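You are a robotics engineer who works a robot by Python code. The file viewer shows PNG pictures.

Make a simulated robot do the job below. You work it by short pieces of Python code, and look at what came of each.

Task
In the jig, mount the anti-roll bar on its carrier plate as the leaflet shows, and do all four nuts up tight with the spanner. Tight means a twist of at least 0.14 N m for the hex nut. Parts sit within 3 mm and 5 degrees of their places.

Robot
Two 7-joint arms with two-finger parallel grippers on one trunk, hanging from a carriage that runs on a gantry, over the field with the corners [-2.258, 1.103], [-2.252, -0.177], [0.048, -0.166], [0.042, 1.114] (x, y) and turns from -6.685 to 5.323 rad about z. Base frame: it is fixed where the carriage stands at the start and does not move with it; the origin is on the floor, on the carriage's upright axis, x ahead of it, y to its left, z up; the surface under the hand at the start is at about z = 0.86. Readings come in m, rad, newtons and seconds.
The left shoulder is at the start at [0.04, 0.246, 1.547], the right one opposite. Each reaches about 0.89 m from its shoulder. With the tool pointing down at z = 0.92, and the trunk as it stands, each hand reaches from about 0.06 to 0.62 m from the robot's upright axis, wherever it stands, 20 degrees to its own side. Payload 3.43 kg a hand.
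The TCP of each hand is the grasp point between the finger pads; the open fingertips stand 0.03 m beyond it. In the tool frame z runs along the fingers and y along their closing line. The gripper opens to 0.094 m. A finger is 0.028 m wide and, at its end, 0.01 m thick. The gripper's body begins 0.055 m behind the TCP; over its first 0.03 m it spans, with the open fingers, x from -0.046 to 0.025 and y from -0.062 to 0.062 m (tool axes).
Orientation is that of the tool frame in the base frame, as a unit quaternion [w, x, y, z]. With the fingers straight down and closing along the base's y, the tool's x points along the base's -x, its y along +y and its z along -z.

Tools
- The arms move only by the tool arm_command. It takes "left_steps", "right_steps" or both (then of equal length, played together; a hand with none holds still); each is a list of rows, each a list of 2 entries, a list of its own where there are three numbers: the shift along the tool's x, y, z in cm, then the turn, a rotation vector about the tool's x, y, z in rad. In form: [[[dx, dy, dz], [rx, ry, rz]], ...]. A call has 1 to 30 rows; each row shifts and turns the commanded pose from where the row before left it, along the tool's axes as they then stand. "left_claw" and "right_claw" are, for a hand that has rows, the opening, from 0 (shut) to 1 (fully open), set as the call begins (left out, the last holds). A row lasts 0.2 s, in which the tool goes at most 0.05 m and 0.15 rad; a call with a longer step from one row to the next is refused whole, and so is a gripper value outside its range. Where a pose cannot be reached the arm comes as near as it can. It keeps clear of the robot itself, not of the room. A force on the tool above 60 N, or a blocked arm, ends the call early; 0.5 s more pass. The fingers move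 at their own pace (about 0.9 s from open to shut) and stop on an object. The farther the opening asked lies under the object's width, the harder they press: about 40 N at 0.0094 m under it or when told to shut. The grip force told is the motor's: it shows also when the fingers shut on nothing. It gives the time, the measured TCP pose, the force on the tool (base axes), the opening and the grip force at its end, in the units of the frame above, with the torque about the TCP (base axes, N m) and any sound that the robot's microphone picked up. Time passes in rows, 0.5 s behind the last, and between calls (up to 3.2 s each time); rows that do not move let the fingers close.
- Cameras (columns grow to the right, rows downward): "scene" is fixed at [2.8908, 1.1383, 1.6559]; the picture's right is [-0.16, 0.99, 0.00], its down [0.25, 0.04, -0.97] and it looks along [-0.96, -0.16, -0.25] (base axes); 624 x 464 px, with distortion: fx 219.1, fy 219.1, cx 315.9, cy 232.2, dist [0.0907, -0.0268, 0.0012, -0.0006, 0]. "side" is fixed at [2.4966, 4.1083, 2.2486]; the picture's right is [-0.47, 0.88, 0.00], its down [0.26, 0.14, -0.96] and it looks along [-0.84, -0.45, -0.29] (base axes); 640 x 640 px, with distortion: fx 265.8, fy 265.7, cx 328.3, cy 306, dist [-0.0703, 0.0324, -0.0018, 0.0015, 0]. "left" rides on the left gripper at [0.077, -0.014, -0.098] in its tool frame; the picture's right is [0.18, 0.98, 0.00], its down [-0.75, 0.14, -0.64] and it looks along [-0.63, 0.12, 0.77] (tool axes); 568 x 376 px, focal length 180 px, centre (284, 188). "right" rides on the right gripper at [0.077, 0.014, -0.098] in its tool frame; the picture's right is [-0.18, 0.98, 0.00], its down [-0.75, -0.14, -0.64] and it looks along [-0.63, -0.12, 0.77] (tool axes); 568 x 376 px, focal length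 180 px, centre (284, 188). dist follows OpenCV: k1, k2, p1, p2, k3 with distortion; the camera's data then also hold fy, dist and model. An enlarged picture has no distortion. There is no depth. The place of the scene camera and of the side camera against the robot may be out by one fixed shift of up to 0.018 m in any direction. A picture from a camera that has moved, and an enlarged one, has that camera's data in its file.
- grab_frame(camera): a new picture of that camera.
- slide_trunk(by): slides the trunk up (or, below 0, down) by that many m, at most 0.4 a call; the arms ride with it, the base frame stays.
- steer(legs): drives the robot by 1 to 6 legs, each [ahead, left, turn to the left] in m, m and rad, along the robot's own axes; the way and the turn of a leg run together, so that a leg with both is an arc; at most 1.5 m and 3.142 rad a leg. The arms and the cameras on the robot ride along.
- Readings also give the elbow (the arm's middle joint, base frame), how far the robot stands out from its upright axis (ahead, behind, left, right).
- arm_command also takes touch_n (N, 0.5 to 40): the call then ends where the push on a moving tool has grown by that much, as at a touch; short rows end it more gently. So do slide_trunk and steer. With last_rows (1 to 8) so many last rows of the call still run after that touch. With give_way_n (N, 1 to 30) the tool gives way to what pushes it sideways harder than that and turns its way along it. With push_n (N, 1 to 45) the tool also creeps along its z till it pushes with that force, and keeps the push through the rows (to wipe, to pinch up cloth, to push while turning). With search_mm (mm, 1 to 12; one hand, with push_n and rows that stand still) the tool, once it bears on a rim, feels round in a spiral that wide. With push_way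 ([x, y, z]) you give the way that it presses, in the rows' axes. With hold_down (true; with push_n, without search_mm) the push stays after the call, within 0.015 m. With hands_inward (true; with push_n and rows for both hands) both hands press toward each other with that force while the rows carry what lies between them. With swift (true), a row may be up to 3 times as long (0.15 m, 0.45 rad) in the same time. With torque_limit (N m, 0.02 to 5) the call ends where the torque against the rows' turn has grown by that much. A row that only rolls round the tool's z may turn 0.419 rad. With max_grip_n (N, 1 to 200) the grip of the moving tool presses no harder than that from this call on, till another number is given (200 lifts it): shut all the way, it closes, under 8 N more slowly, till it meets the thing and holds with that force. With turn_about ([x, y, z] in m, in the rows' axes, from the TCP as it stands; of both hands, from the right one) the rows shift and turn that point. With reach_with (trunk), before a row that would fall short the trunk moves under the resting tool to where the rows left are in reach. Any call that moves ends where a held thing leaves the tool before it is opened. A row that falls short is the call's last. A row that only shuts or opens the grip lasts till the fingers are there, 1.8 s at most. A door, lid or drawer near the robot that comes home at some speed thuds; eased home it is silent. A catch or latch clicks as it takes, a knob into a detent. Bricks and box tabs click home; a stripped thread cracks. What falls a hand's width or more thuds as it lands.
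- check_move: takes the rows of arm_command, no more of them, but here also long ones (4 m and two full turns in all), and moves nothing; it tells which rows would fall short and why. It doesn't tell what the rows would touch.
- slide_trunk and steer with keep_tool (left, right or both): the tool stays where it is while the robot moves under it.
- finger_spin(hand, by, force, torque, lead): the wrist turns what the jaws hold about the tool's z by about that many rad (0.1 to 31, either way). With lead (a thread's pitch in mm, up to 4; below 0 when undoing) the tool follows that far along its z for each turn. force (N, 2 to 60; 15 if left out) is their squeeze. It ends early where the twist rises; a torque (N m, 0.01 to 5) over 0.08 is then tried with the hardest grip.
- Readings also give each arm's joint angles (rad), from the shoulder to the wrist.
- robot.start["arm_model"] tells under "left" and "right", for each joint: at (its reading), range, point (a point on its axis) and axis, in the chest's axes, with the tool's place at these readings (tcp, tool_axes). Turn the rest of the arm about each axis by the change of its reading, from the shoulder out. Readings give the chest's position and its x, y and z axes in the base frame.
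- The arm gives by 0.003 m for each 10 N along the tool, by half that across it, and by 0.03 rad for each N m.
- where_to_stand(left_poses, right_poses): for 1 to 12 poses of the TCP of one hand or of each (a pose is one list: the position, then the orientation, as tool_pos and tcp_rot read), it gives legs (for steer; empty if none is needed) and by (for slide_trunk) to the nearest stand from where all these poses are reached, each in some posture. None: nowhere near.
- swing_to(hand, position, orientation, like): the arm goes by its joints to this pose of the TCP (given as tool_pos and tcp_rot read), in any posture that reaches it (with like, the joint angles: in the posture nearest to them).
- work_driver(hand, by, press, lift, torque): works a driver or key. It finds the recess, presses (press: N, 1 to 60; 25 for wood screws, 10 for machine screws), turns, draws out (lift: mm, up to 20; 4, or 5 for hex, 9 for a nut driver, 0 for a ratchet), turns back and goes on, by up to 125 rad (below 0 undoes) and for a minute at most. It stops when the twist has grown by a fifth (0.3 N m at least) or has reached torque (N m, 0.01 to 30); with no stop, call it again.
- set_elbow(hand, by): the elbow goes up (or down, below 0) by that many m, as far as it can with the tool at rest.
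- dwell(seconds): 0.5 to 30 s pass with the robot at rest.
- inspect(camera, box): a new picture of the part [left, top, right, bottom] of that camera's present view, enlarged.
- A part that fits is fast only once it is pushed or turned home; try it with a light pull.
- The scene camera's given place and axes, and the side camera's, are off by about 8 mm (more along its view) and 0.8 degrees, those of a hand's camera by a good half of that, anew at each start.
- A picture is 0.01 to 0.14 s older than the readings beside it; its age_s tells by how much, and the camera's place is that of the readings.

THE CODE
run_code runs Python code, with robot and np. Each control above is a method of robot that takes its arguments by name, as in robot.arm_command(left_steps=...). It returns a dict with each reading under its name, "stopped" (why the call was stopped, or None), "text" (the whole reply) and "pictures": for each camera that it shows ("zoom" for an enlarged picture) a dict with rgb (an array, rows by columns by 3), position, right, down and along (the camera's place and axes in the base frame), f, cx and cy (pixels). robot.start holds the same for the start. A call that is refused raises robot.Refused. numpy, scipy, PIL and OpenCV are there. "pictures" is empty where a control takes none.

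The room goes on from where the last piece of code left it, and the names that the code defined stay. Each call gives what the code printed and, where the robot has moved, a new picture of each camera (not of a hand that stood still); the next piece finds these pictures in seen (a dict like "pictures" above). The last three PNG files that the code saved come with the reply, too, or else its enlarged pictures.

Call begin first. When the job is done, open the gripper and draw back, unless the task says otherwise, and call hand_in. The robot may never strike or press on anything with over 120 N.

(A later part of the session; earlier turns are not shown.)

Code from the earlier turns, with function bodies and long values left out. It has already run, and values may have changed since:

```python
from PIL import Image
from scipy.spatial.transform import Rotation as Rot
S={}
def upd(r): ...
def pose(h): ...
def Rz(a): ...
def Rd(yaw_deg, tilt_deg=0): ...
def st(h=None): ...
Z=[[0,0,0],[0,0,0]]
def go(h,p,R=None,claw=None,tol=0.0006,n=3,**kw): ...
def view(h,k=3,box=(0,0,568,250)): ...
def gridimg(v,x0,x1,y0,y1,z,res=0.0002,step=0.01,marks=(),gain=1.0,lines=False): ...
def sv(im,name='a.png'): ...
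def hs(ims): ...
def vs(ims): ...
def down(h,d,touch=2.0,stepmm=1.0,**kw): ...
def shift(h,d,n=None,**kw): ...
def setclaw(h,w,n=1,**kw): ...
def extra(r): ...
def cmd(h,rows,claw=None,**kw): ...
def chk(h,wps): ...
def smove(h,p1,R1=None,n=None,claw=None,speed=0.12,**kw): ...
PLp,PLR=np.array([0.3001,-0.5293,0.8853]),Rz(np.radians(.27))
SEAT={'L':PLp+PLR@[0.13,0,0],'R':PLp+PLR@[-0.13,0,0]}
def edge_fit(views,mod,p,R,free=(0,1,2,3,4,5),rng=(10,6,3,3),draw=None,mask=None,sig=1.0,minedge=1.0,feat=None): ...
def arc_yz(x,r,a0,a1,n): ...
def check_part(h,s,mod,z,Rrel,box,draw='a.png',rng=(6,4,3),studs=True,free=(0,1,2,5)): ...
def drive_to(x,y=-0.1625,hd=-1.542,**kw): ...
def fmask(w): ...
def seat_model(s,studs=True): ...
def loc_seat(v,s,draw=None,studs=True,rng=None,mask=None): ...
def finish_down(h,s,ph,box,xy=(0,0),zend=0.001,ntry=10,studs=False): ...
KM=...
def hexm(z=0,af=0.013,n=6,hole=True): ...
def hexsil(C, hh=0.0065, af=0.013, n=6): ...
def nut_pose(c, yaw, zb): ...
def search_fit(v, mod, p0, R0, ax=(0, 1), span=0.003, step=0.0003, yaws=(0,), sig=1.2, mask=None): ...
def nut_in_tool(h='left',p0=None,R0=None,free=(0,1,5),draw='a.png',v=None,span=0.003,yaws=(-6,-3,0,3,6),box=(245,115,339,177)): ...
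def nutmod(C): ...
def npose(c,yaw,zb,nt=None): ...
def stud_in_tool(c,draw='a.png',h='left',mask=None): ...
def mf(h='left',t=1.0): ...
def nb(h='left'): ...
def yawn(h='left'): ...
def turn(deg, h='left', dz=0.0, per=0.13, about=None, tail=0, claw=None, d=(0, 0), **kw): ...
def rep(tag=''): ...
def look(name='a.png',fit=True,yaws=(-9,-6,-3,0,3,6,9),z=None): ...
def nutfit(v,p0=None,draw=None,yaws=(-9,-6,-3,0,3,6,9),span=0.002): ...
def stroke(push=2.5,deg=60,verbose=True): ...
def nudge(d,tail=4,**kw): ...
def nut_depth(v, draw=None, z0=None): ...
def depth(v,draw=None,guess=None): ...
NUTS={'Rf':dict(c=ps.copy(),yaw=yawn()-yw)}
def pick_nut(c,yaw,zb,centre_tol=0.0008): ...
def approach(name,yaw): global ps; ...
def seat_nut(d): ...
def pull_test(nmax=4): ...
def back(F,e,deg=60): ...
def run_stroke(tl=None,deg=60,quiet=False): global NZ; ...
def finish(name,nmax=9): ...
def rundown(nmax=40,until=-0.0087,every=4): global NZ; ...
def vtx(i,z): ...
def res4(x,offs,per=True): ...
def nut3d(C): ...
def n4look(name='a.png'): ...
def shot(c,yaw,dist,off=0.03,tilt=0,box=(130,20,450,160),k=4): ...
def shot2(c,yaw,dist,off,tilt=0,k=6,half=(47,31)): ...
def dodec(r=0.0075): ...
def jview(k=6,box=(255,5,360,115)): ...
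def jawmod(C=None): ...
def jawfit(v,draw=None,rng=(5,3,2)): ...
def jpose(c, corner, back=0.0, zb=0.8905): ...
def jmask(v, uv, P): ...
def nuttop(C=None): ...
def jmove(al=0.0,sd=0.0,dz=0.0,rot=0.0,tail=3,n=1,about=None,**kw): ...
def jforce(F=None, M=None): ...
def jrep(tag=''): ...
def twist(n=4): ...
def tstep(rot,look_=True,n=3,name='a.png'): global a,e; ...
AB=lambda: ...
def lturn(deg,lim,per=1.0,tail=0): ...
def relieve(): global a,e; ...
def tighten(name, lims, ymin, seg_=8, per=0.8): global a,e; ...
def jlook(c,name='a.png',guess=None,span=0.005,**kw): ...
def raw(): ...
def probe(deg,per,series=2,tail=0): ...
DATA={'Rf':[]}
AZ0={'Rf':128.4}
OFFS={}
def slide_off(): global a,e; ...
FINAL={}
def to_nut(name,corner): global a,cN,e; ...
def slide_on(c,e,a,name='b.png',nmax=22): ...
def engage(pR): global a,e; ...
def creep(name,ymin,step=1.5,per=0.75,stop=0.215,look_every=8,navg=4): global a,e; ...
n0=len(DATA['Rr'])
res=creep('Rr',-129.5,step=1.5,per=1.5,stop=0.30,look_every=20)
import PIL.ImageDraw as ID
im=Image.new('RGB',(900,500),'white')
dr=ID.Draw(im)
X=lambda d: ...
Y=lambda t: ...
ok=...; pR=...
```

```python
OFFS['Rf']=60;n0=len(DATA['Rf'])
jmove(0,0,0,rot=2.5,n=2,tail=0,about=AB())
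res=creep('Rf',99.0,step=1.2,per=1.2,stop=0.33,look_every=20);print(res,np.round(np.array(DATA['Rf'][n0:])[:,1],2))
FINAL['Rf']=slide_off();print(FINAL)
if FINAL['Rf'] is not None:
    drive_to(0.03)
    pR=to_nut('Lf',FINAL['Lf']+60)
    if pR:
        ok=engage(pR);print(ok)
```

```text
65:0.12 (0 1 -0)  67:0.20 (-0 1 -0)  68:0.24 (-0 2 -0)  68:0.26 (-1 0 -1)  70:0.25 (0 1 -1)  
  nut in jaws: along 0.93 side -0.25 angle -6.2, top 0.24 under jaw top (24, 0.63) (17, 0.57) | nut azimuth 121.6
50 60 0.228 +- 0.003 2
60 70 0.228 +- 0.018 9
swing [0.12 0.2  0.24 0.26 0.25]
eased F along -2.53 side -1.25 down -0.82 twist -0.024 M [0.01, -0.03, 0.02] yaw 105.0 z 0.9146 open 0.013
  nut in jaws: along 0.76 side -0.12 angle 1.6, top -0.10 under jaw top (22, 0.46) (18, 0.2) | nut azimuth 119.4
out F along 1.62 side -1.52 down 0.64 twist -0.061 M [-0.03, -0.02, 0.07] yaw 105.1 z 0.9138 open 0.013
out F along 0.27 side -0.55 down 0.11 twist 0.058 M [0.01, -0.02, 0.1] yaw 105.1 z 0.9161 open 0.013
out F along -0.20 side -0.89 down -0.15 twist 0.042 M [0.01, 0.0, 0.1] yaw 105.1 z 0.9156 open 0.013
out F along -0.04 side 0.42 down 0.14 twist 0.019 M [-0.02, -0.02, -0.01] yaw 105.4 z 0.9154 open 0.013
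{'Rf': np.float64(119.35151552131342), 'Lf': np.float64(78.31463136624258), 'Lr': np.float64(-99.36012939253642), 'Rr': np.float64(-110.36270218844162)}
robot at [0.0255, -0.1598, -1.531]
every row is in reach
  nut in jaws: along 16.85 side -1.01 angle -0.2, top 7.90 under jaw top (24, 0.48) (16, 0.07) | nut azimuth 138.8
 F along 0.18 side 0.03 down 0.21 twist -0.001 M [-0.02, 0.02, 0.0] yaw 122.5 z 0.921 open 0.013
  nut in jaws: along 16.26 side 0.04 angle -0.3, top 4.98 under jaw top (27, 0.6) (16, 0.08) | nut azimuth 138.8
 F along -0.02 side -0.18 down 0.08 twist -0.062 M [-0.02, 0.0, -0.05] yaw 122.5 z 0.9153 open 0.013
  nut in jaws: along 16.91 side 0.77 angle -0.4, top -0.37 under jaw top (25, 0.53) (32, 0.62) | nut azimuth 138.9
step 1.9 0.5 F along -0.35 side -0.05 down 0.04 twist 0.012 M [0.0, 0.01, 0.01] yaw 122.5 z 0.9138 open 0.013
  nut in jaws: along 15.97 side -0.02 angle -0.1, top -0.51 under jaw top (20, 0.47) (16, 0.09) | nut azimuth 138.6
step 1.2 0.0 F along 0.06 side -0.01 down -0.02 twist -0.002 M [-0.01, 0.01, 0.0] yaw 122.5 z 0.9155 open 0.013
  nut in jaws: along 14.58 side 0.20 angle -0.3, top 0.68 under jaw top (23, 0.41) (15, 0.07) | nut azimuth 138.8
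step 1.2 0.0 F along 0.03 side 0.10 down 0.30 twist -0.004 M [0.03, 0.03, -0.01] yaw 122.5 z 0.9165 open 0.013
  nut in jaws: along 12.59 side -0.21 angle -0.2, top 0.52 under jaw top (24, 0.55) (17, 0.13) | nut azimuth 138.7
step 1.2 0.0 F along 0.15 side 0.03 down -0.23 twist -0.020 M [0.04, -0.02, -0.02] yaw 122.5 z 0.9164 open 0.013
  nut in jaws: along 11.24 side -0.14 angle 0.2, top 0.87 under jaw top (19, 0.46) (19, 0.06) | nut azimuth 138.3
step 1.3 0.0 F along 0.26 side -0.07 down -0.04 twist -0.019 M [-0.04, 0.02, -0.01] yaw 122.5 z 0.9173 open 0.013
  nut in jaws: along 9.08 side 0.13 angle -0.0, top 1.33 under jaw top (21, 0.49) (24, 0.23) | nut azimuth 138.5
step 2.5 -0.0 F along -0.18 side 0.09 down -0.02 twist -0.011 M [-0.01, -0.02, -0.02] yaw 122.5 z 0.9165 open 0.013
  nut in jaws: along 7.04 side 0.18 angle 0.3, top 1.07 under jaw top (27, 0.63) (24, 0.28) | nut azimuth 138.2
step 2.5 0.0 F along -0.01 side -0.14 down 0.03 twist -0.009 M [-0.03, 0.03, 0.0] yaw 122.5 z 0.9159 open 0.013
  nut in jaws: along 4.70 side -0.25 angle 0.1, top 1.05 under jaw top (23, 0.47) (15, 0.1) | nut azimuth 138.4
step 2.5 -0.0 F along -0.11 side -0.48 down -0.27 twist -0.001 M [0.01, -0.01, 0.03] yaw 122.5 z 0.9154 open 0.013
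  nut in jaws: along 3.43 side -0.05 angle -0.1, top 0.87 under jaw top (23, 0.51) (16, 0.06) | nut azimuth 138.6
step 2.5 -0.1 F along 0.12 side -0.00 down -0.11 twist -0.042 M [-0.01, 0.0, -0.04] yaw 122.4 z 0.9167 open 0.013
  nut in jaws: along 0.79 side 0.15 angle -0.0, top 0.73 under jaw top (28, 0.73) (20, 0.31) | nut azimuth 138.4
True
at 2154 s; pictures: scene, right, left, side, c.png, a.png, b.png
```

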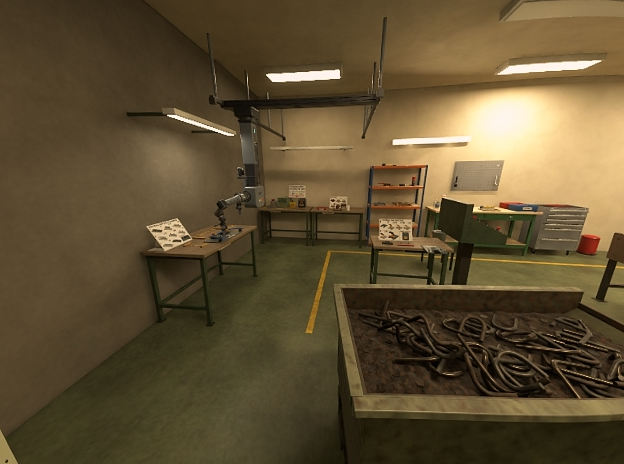

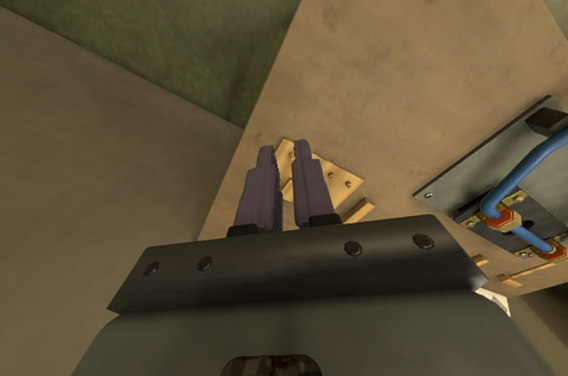

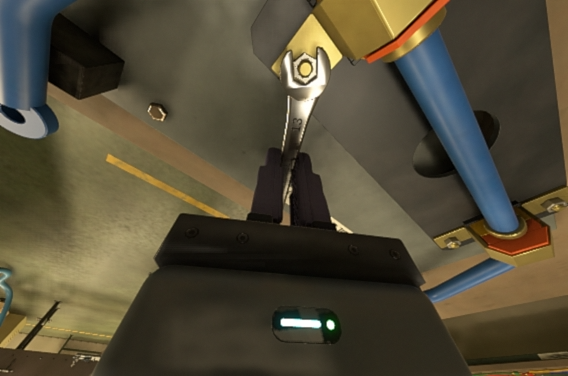

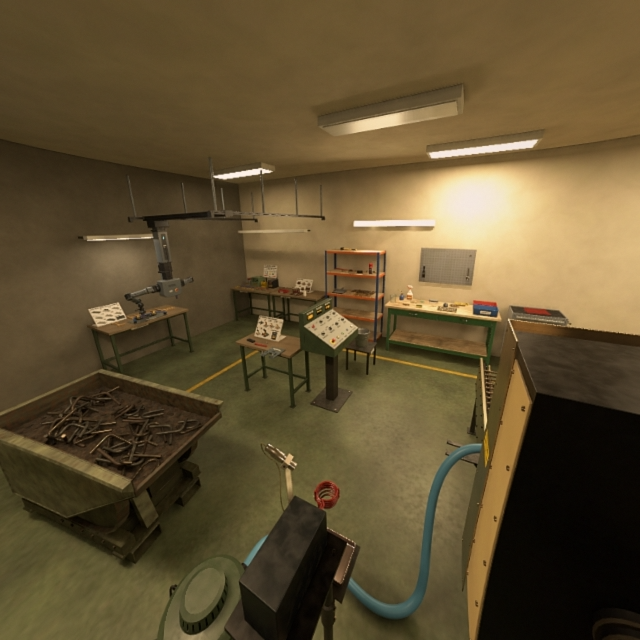

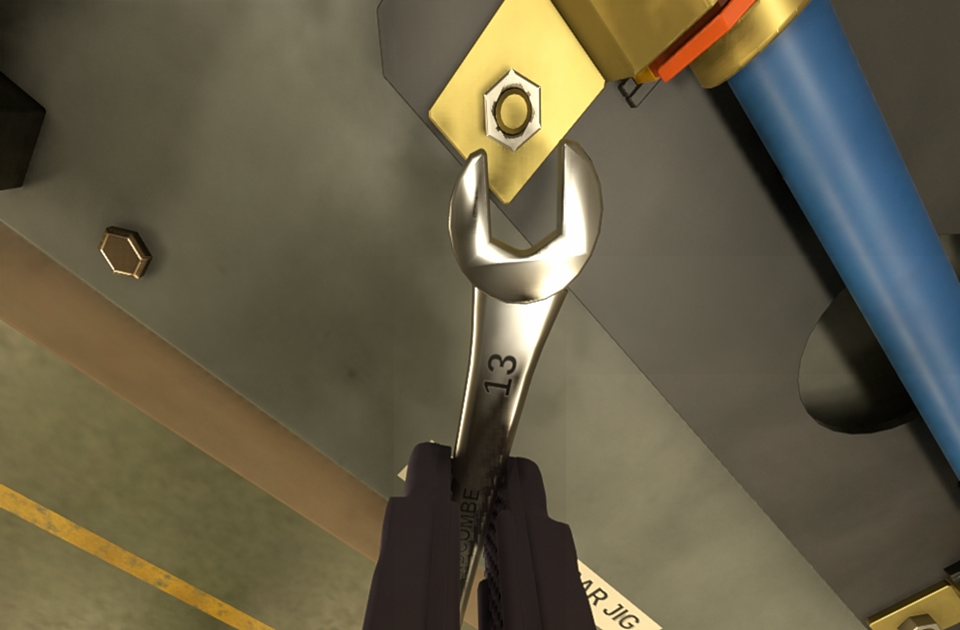

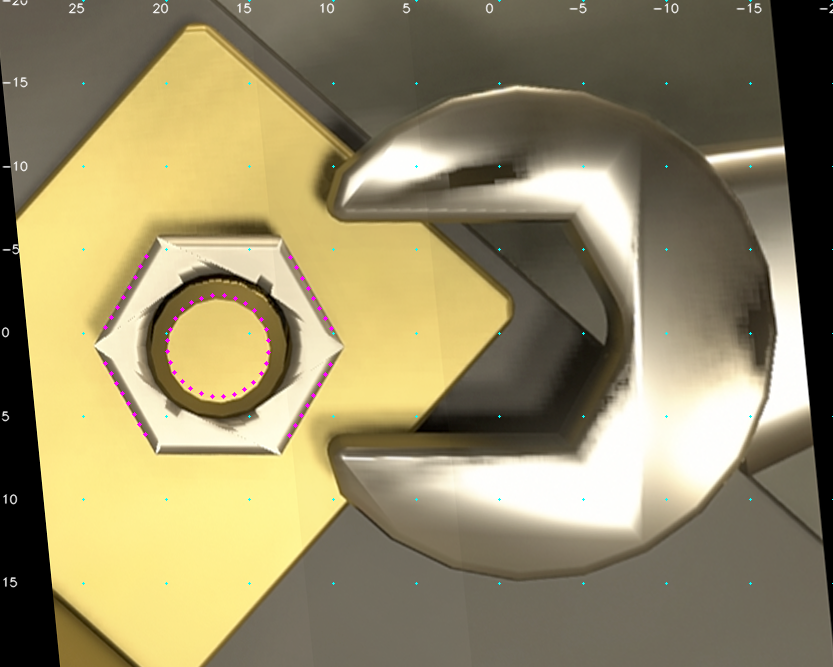

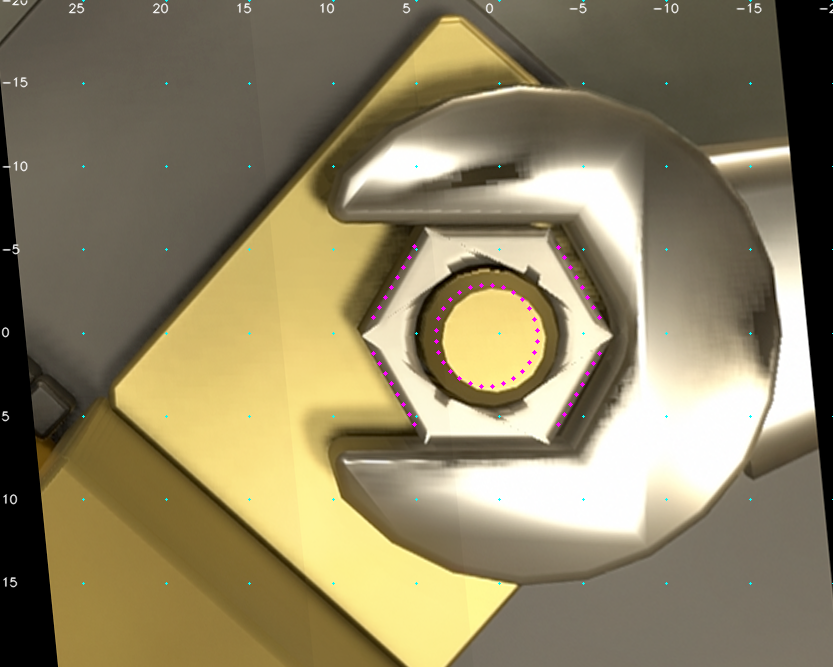

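```python
OFFS['Lf']=60;n0=len(DATA['Lf'])
jmove(0,0,0,rot=2.5,n=2,tail=0,about=AB())
res=creep('Lf',108.5,step=1.2,per=1.2,stop=0.33,look_every=20);print(res,np.round(np.array(DATA['Lf'][n0:])[:,1],2))
a=-3.2
FINAL['Lf']=slide_off();print(FINAL)
```

```text
60:0.19 (-3 2 0)  61:0.19 (-1 3 3)  62:0.20 (1 2 2)  63:0.26 (-1 1 -1)  65:0.24 (-1 0 -0)  66:0.19 (-2 1 -1)  67:0.30 (-2 2 -1)  68:0.14 (-1 0 -2)  69:0.26 (-2 1 1)  70:0.24 (-1 1 1)  
  nut in jaws: along 0.83 side -0.21 angle -2.3, top 0.41 under jaw top (25, 0.43) (20, 0.06) | nut azimuth 127.1
0 10 0.022 +- 0.019 7
10 20 0.010 +- 0.019 7
20 30 0.023 +- 0.011 6
30 40 0.048 +- 0.021 7
40 50 0.115 +- 0.015 7
50 60 0.169 +- 0.014 13
60 70 0.224 +- 0.015 9
swing [0.19 0.19 0.2  0.26 0.24 0.19 0.3  0.14 0.26 0.24]
eased F along -0.12 side -0.59 down 0.66 twist -0.029 M [0.04, 0.01, 0.01] yaw 111.2 z 0.917 open 0.013
  nut in jaws: along 0.70 side -0.36 angle -0.2, top 0.91 under jaw top (25, 0.51) (19, 0.16) | nut azimuth 127.4
out F along -0.09 side 0.58 down 0.24 twist 0.001 M [0.0, -0.02, -0.04] yaw 110.9 z 0.9168 open 0.013
out F along 0.12 side -0.56 down -0.09 twist -0.011 M [0.0, -0.03, 0.03] yaw 111.6 z 0.9142 open 0.013
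out F along 0.35 side 1.42 down 0.35 twist -0.009 M [-0.03, -0.02, -0.1] yaw 111.5 z 0.9159 open 0.013
out F along 0.47 side -0.03 down 0.07 twist 0.000 M [0.02, 0.03, 0.01] yaw 111.6 z 0.9169 open 0.013
{'Rf': np.float64(119.35151552131342), 'Lf': np.float64(127.37683415179805), 'Lr': np.float64(-99.36012939253642), 'Rr': np.float64(-110.36270218844162)}
at 2168 s; pictures: scene, left, side, a.png, b.png
```

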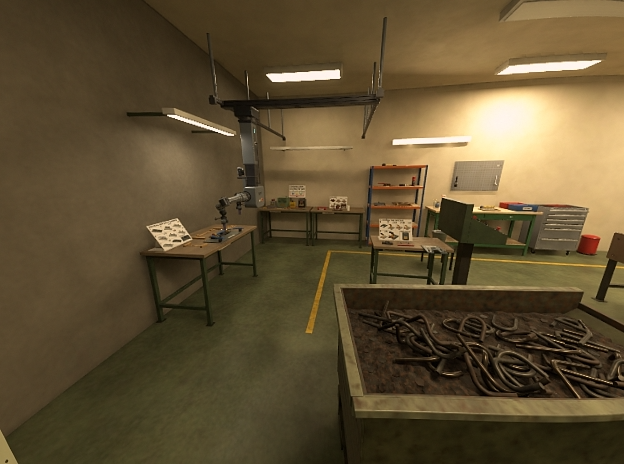

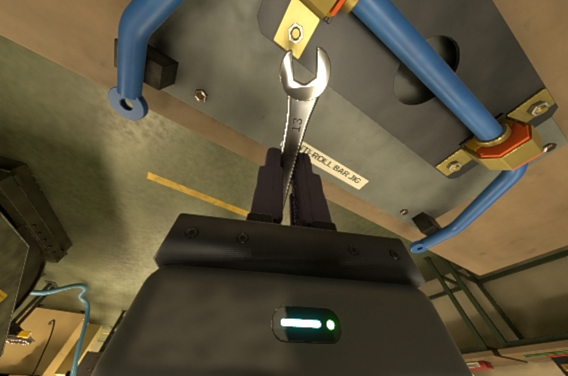

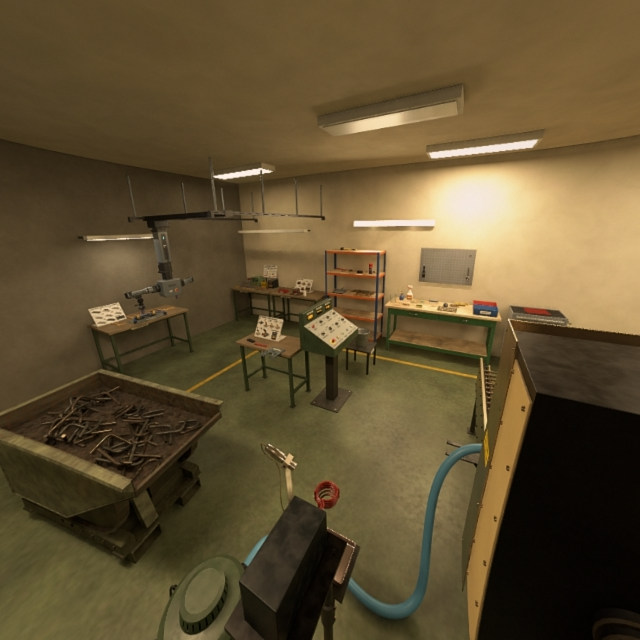

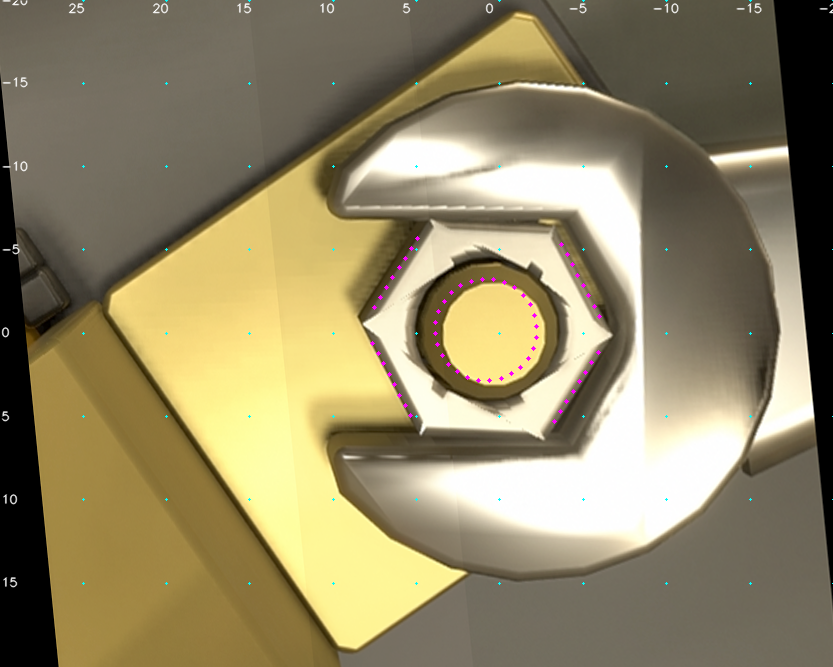

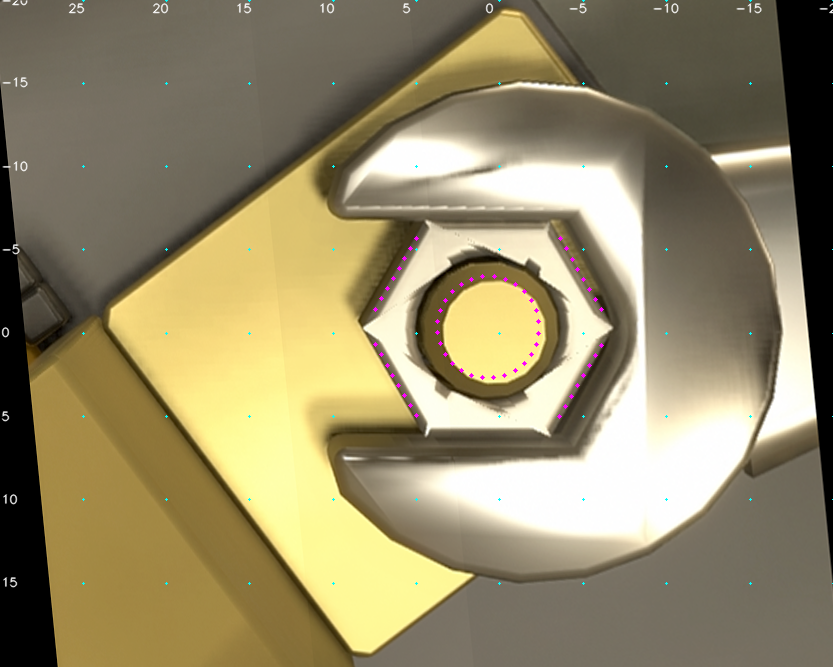

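```python
p0,R0=pose('left');r=smove('left',[0.28,-0.50,1.03],Rd(70),speed=0.12)
drive_to(-0.38);st('left')
R=Rd(-1.7);p=np.array([-0.1972,-0.6885-0.007,0.8935])
print(chk('left',[(p+[0,0,0.10],R),(p,R)])[:300])
r=smove('left',p+[0,0,0.10],R,speed=0.12)
if not r['short']:
    r=smove('left',p+[0,0,0.015],R);r=go('left',p+[0,0,0.006],R,n=1);st('left');print(S['left_joint angles'])
    v=view('left',k=3,box=(190,0,420,220));sv(v['rgb'],'a.png')
```

```text
robot at [-0.382, -0.1616, -1.549]
left p [-0.1238 -0.5018  1.0278] yaw 69.48 z [-0.0044 -0.0006 -1.    ] F [-1.1, 0.2, -0.2] M [-0.02, 0.0, -0.01] open 0.013 grip 40.4
  t 2173.5 stopped None
every row is in reach
left p [-0.1941 -0.6948  0.8992] yaw -1.49 z [ 0.0039 -0.0081 -1.    ] F [0.1, -0.7, -1.0] M [0.01, 0.03, -0.05] open 0.013 grip 39.6
  t 2180.0 stopped None
[1.433, 0.356, -2.079, 1.251, -1.002, 0.035, -2.253]
at 2180 s; pictures: scene, right, left, side, a.png
```

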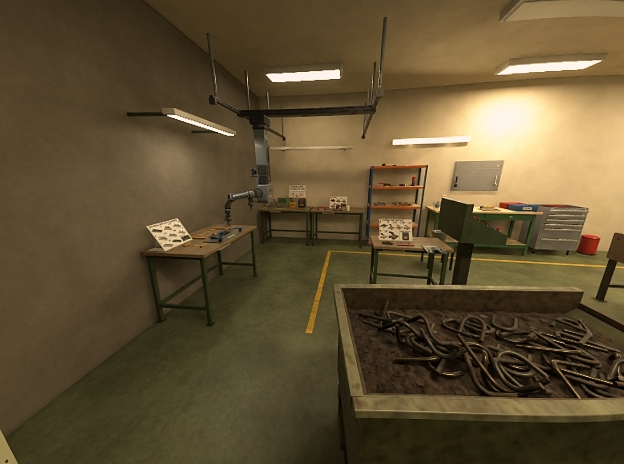

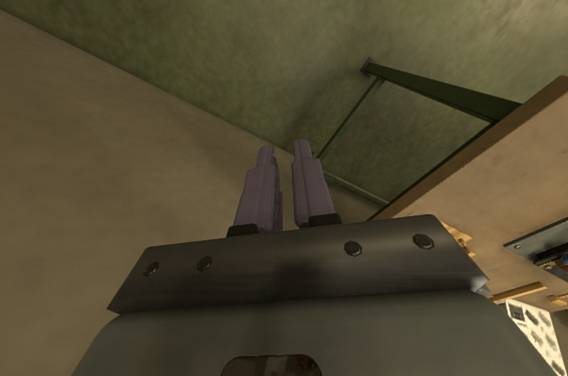

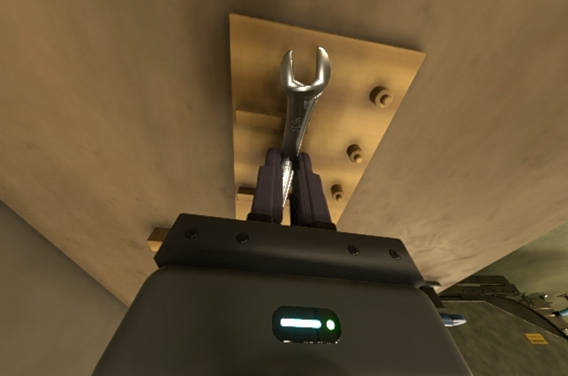

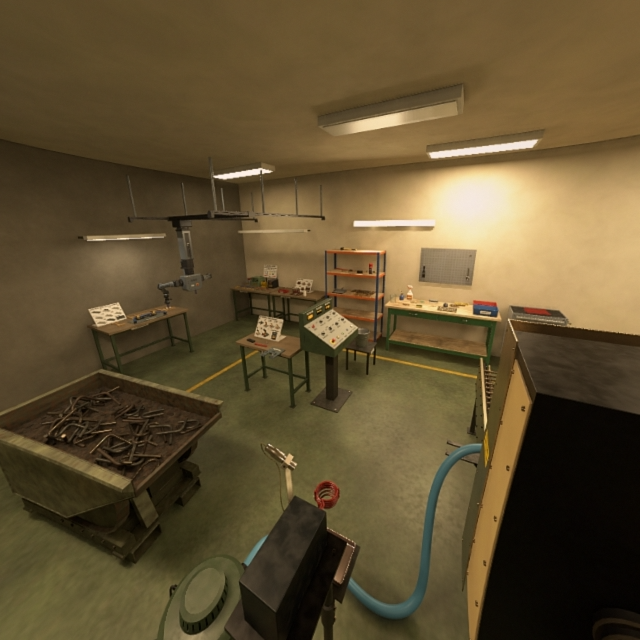

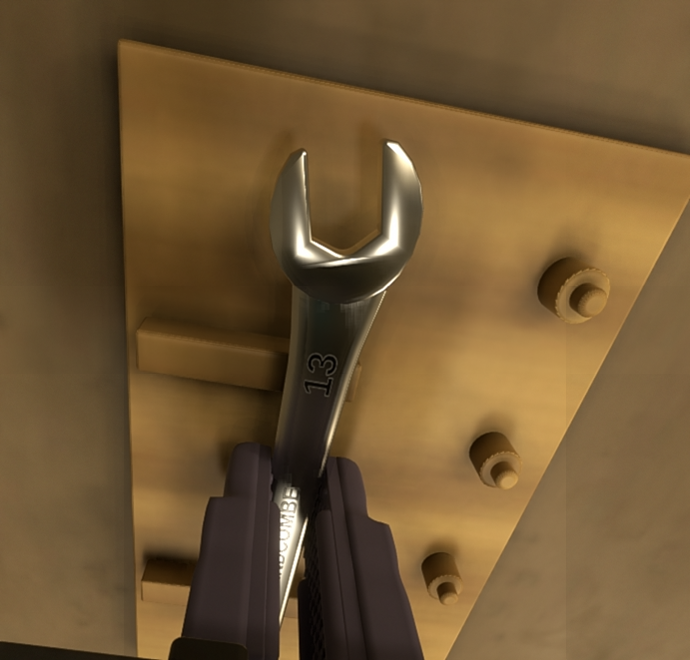

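```python
r=shift('left',[-0.002,0,0],n=1)
r=down('left',0.009,touch=1.5,stepmm=0.5);st('left');print(mf())
if r['stopped']:
    r=setclaw('left',0.0,n=3,max_grip_n=8)
    r=setclaw('left',0.030,n=4);st('left')
    r=shift('left',[0,0,0.015],n=4);r=shift('left',[0,0,0.07],n=4)
    r=smove('left',[-0.195,-0.64,0.96],Rd(-280),claw=0.8)
    v=view('left',k=3,box=(130,20,450,190))
    sv(vs([v['rgb'],gridimg(v,-0.30,-0.085,-0.75,-0.61,0.8745,0.000225,step=0.01)]),'a.png')
```

```text
>> stopped in row 12 (left hand): the force on the tool changed by as much as was asked; the commanded pose now lies on the row's line, as far along as the tool got
left p [-0.1965 -0.6955  0.8945] yaw -1.49 z [-0.0001 -0.006  -1.    ] F [-1.2, 0.5, 1.1] M [0.01, 0.0, 0.02] open 0.013 grip 40.2
  t 2183.4 stopped stopped in row 12 (left hand): the force on the tool changed by as much as was asked; the commanded pose now lies on the row's line, as far along as the tool got
[-0.18  0.02  0.26]
left p [-0.1973 -0.6943  0.8941] yaw -2.06 z [ 0.0019 -0.006  -1.    ] F [0.4, -0.6, 0.0] M [-0.01, -0.01, 0.0] open 0.0294 grip 0.0
  t 2186.7 stopped None
at 2193 s; pictures: scene, left, side, a.png
```

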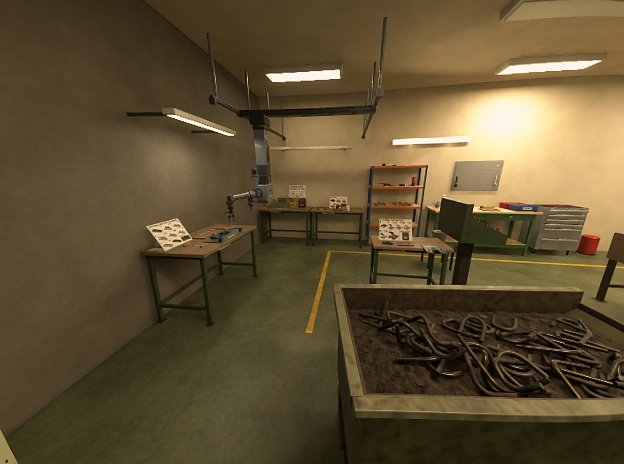

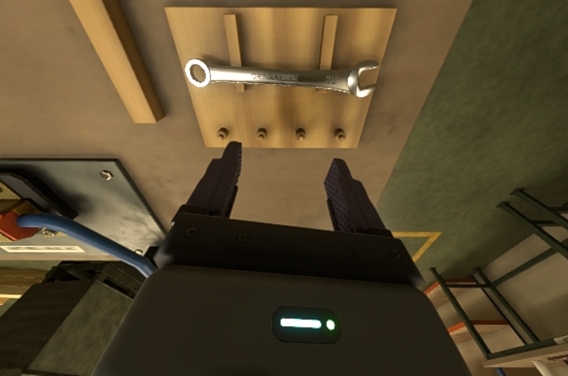

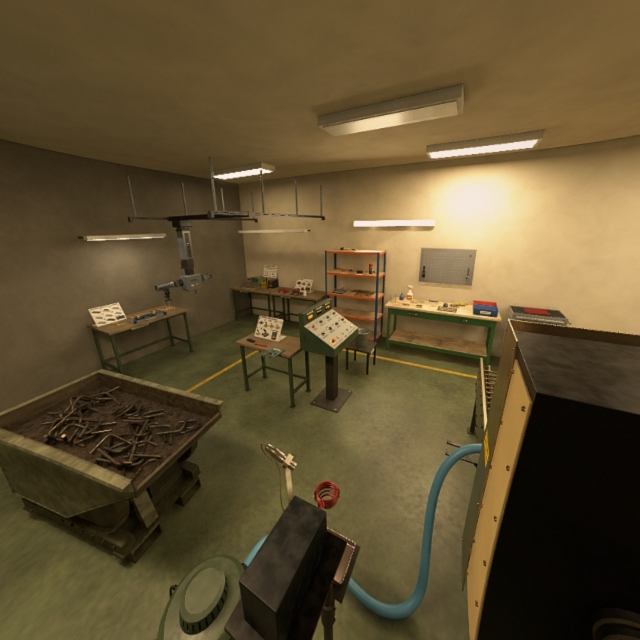

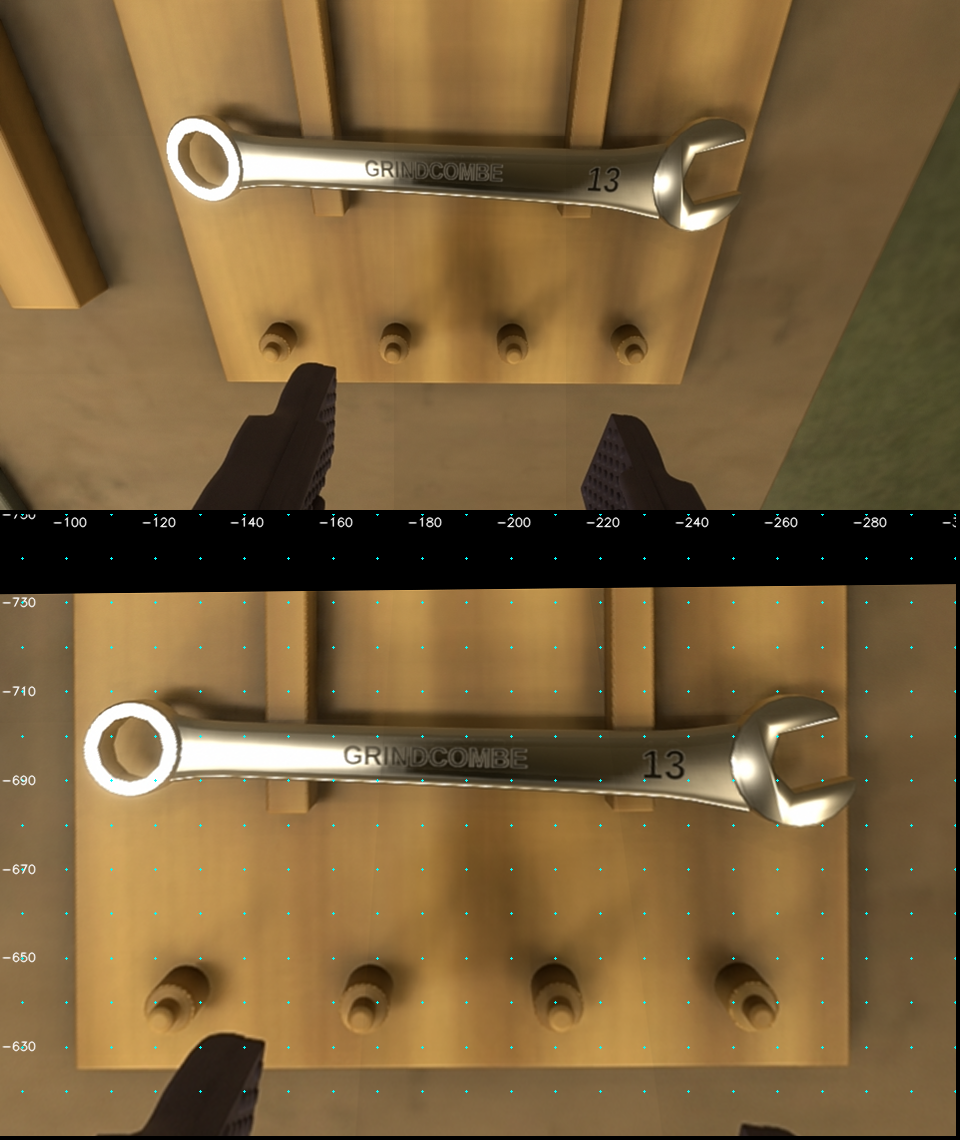

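```python
p0,R0=pose('left');r=smove('left',[-0.08,-0.54,1.08],Rd(-270),claw=1.0,speed=0.15)
drive_to(-0.10)
r=smove('left',[0.30,-0.44,1.09],Rd(-280),speed=0.15)
vT=view('left',k=3,box=(60,0,508,200))
top=gridimg(vT,0.02,0.58,-0.63,-0.31,0.895,0.0004,step=0.02,gain=1.3)
FV={}
for k in('L','R'):
    c=SEAT[k];FV[k]=[]
    for yaw in(-230,-130):
        R=Rd(yaw);p=np.array([c[0],c[1],0.90])-R@np.array([-0.02,0,0.085])
        r=smove('left',p,R,speed=0.15);FV[k].append(view('left',k=4,box=(210,110,370,220)))
r=smove('left',[0.45,-0.58,1.10],Rd(-90,20),speed=0.15)
vL=view('left',k=3,box=(150,60,568,250))
sv(top,'a.png');sv(vs([hs([(255*(v['rgb']/255.)**0.75).astype(np.uint8) for v in FV[k]]) for k in FV]),'b.png');sv(np.ascontiguousarray(vL['rgb'][::-1,::-1]),'c.png')
```

```text
robot at [-0.0966, -0.1627, -1.536]
at 2219 s; pictures: scene, right, left, side, a.png, b.png, c.png
```

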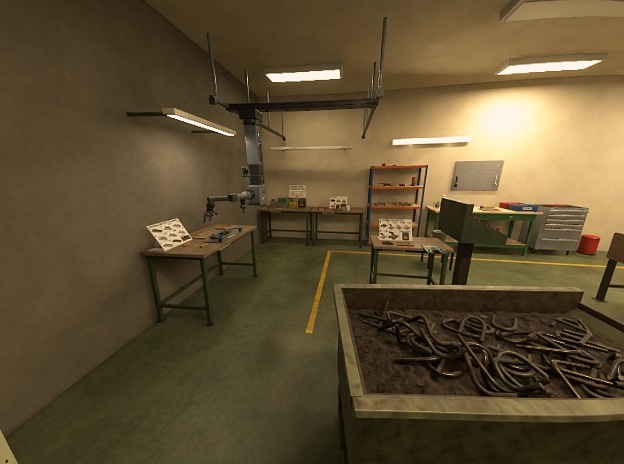

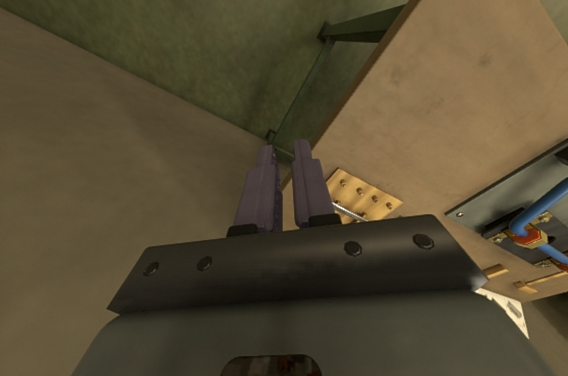

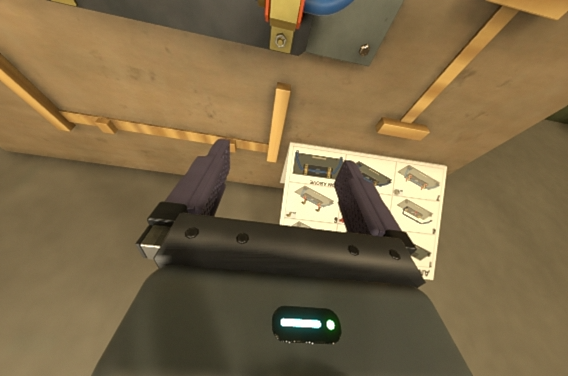

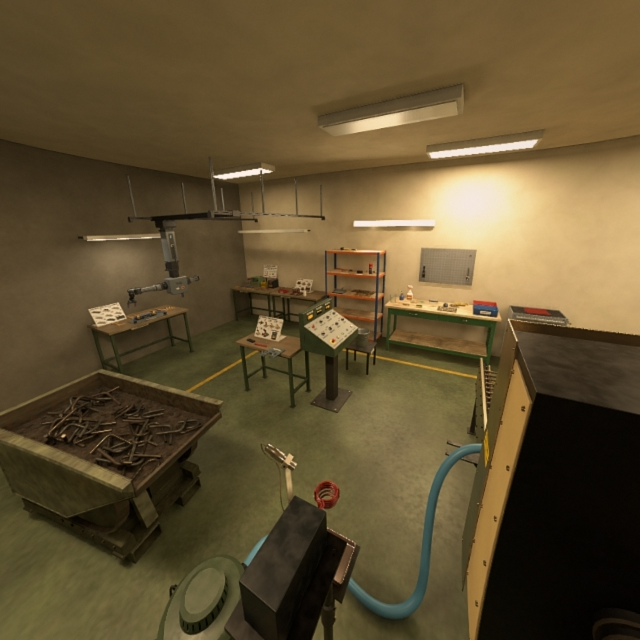

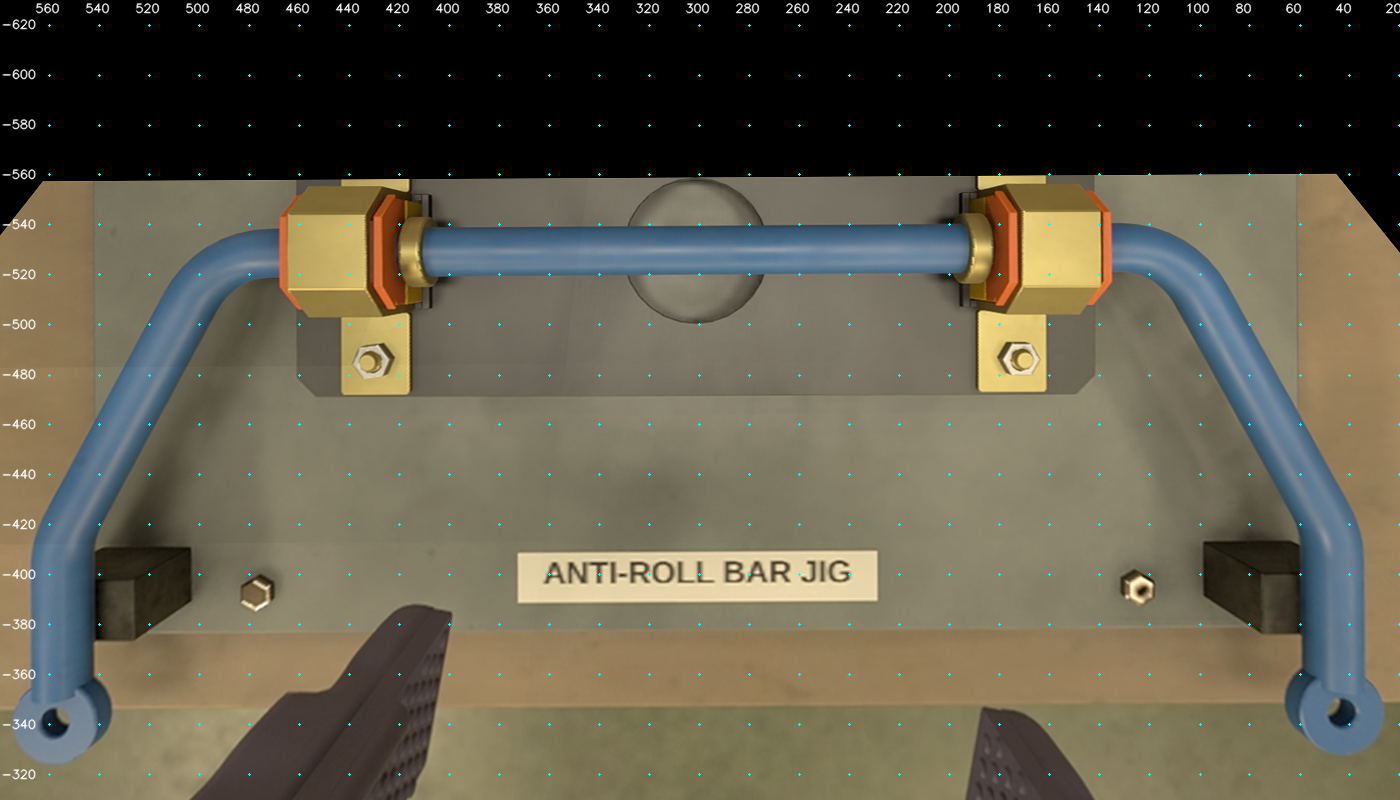

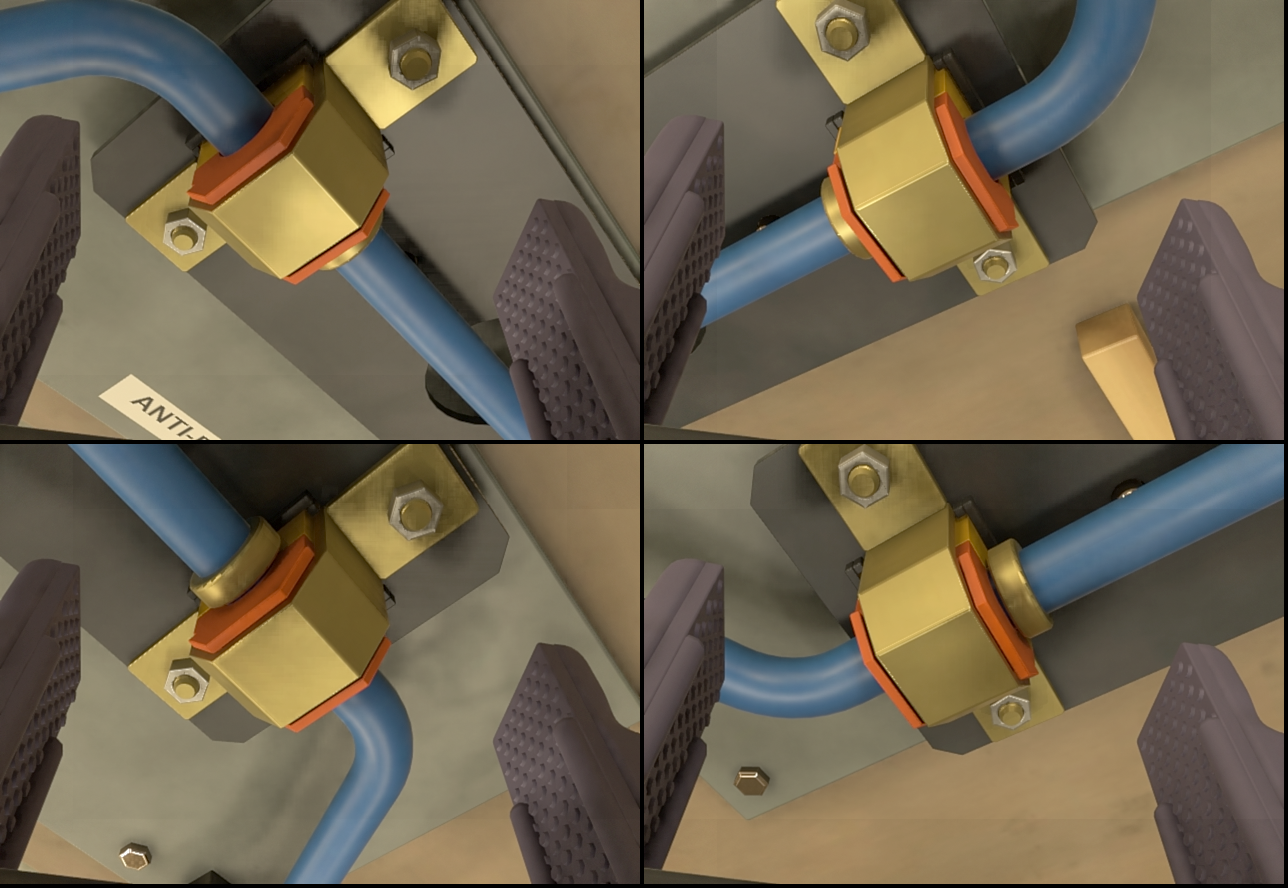

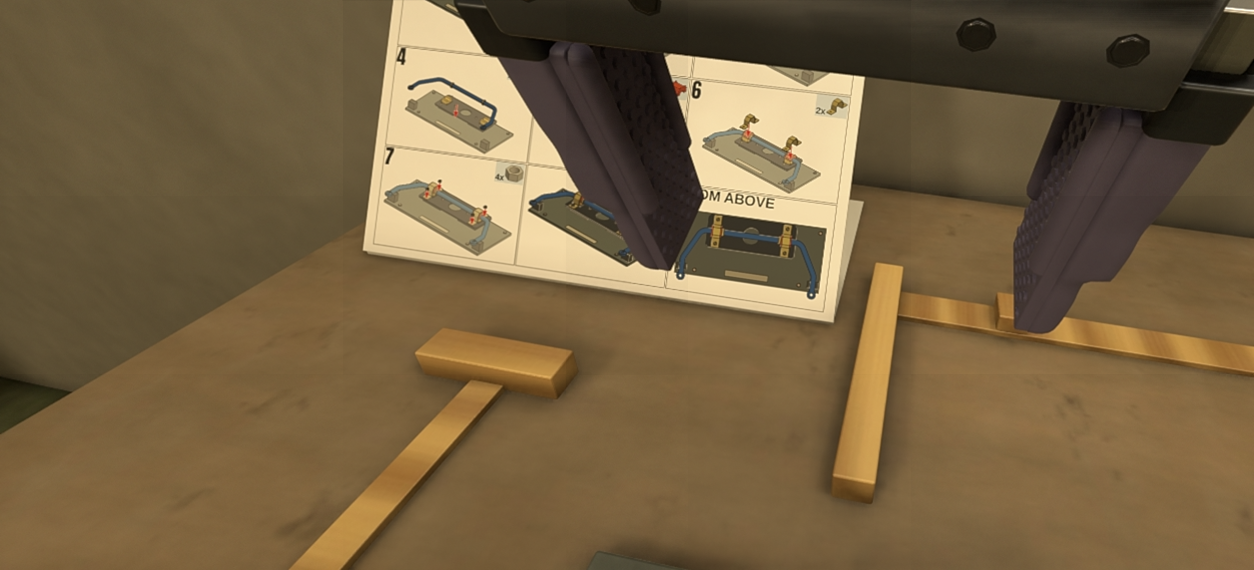

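```python
for k in FV:
    try:
        p_,R_,q=edge_fit(FV[k],KM,np.array(SEAT[k]),PLR,free=(0,1,2,5),rng=(6,4,3),draw='a.png' if k=='L' else 'b.png')
        print(k,'clamp off its seat mm',np.round((p_-np.array(SEAT[k]))*1000,1),'deg',np.round(np.degrees(Rot.from_matrix(R_@PLR.T).as_rotvec()),1),q)
    except Exception as ex: print(k,ex)
    for n_ in(k+'f',k+'r'):
        c=NUTS[n_]['c'];p_,R_,q=edge_fit(FV[k],nuttop(),[c[0],c[1],0.8958],Rz(np.radians(FINAL[n_])),free=(0,1,2),rng=(5,3,2))
        print('  nut',n_,'top centre off mm',np.round((p_-[c[0],c[1],0.8958])*1000,1),q)
r=smove('left',[0.30,-0.50,1.14],Rd(-120),speed=0.15)
r=cmd('left',[Z]*3,claw=1.0,max_grip_n=200);r=cmd('right',[Z]*5,claw=1.0,max_grip_n=200)
r=upd(robot.slide_trunk(by=0.08));extra(r);mf(t=2.0);st()
v=view('left',k=2,box=(60,0,508,220));sv(v['rgb'],'c.png')
```

```text
L clamp off its seat mm [-0.6  0.4  0.3] deg [ 0.   0.  -0.1] (168, 0.74)
  nut Lf top centre off mm [-0.5  0.1  0.4] (96, 0.26)
  nut Lr top centre off mm [-0.4  1.   0. ] (99, 0.37)
R clamp off its seat mm [ 0.4 -0.8  1.2] deg [0. 0. 0.] (154, 0.94)
  nut Rf top centre off mm [-0.7  0.1 -0.6] (76, 0.53)
  nut Rr top centre off mm [ 0.2  0.4 -0.4] (93, 0.63)
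left p [ 0.2986 -0.4988  1.2208] yaw -120.25 z [-0.0072  0.0005 -1.    ] F [0.7, 0.1, -0.8] M [-0.01, 0.03, -0.03] open 0.0938 grip 0.1
right p [-0.4356 -0.5624  1.1414] yaw -49.95 z [-0.001   0.0027 -1.    ] F [0.0, 1.1, 0.7] M [-0.01, 0.01, 0.01] open 0.0937 grip 0.0
  t 2227.9 stopped None
at 2228 s; pictures: scene, right, left, side, a.png, b.png, c.png
```

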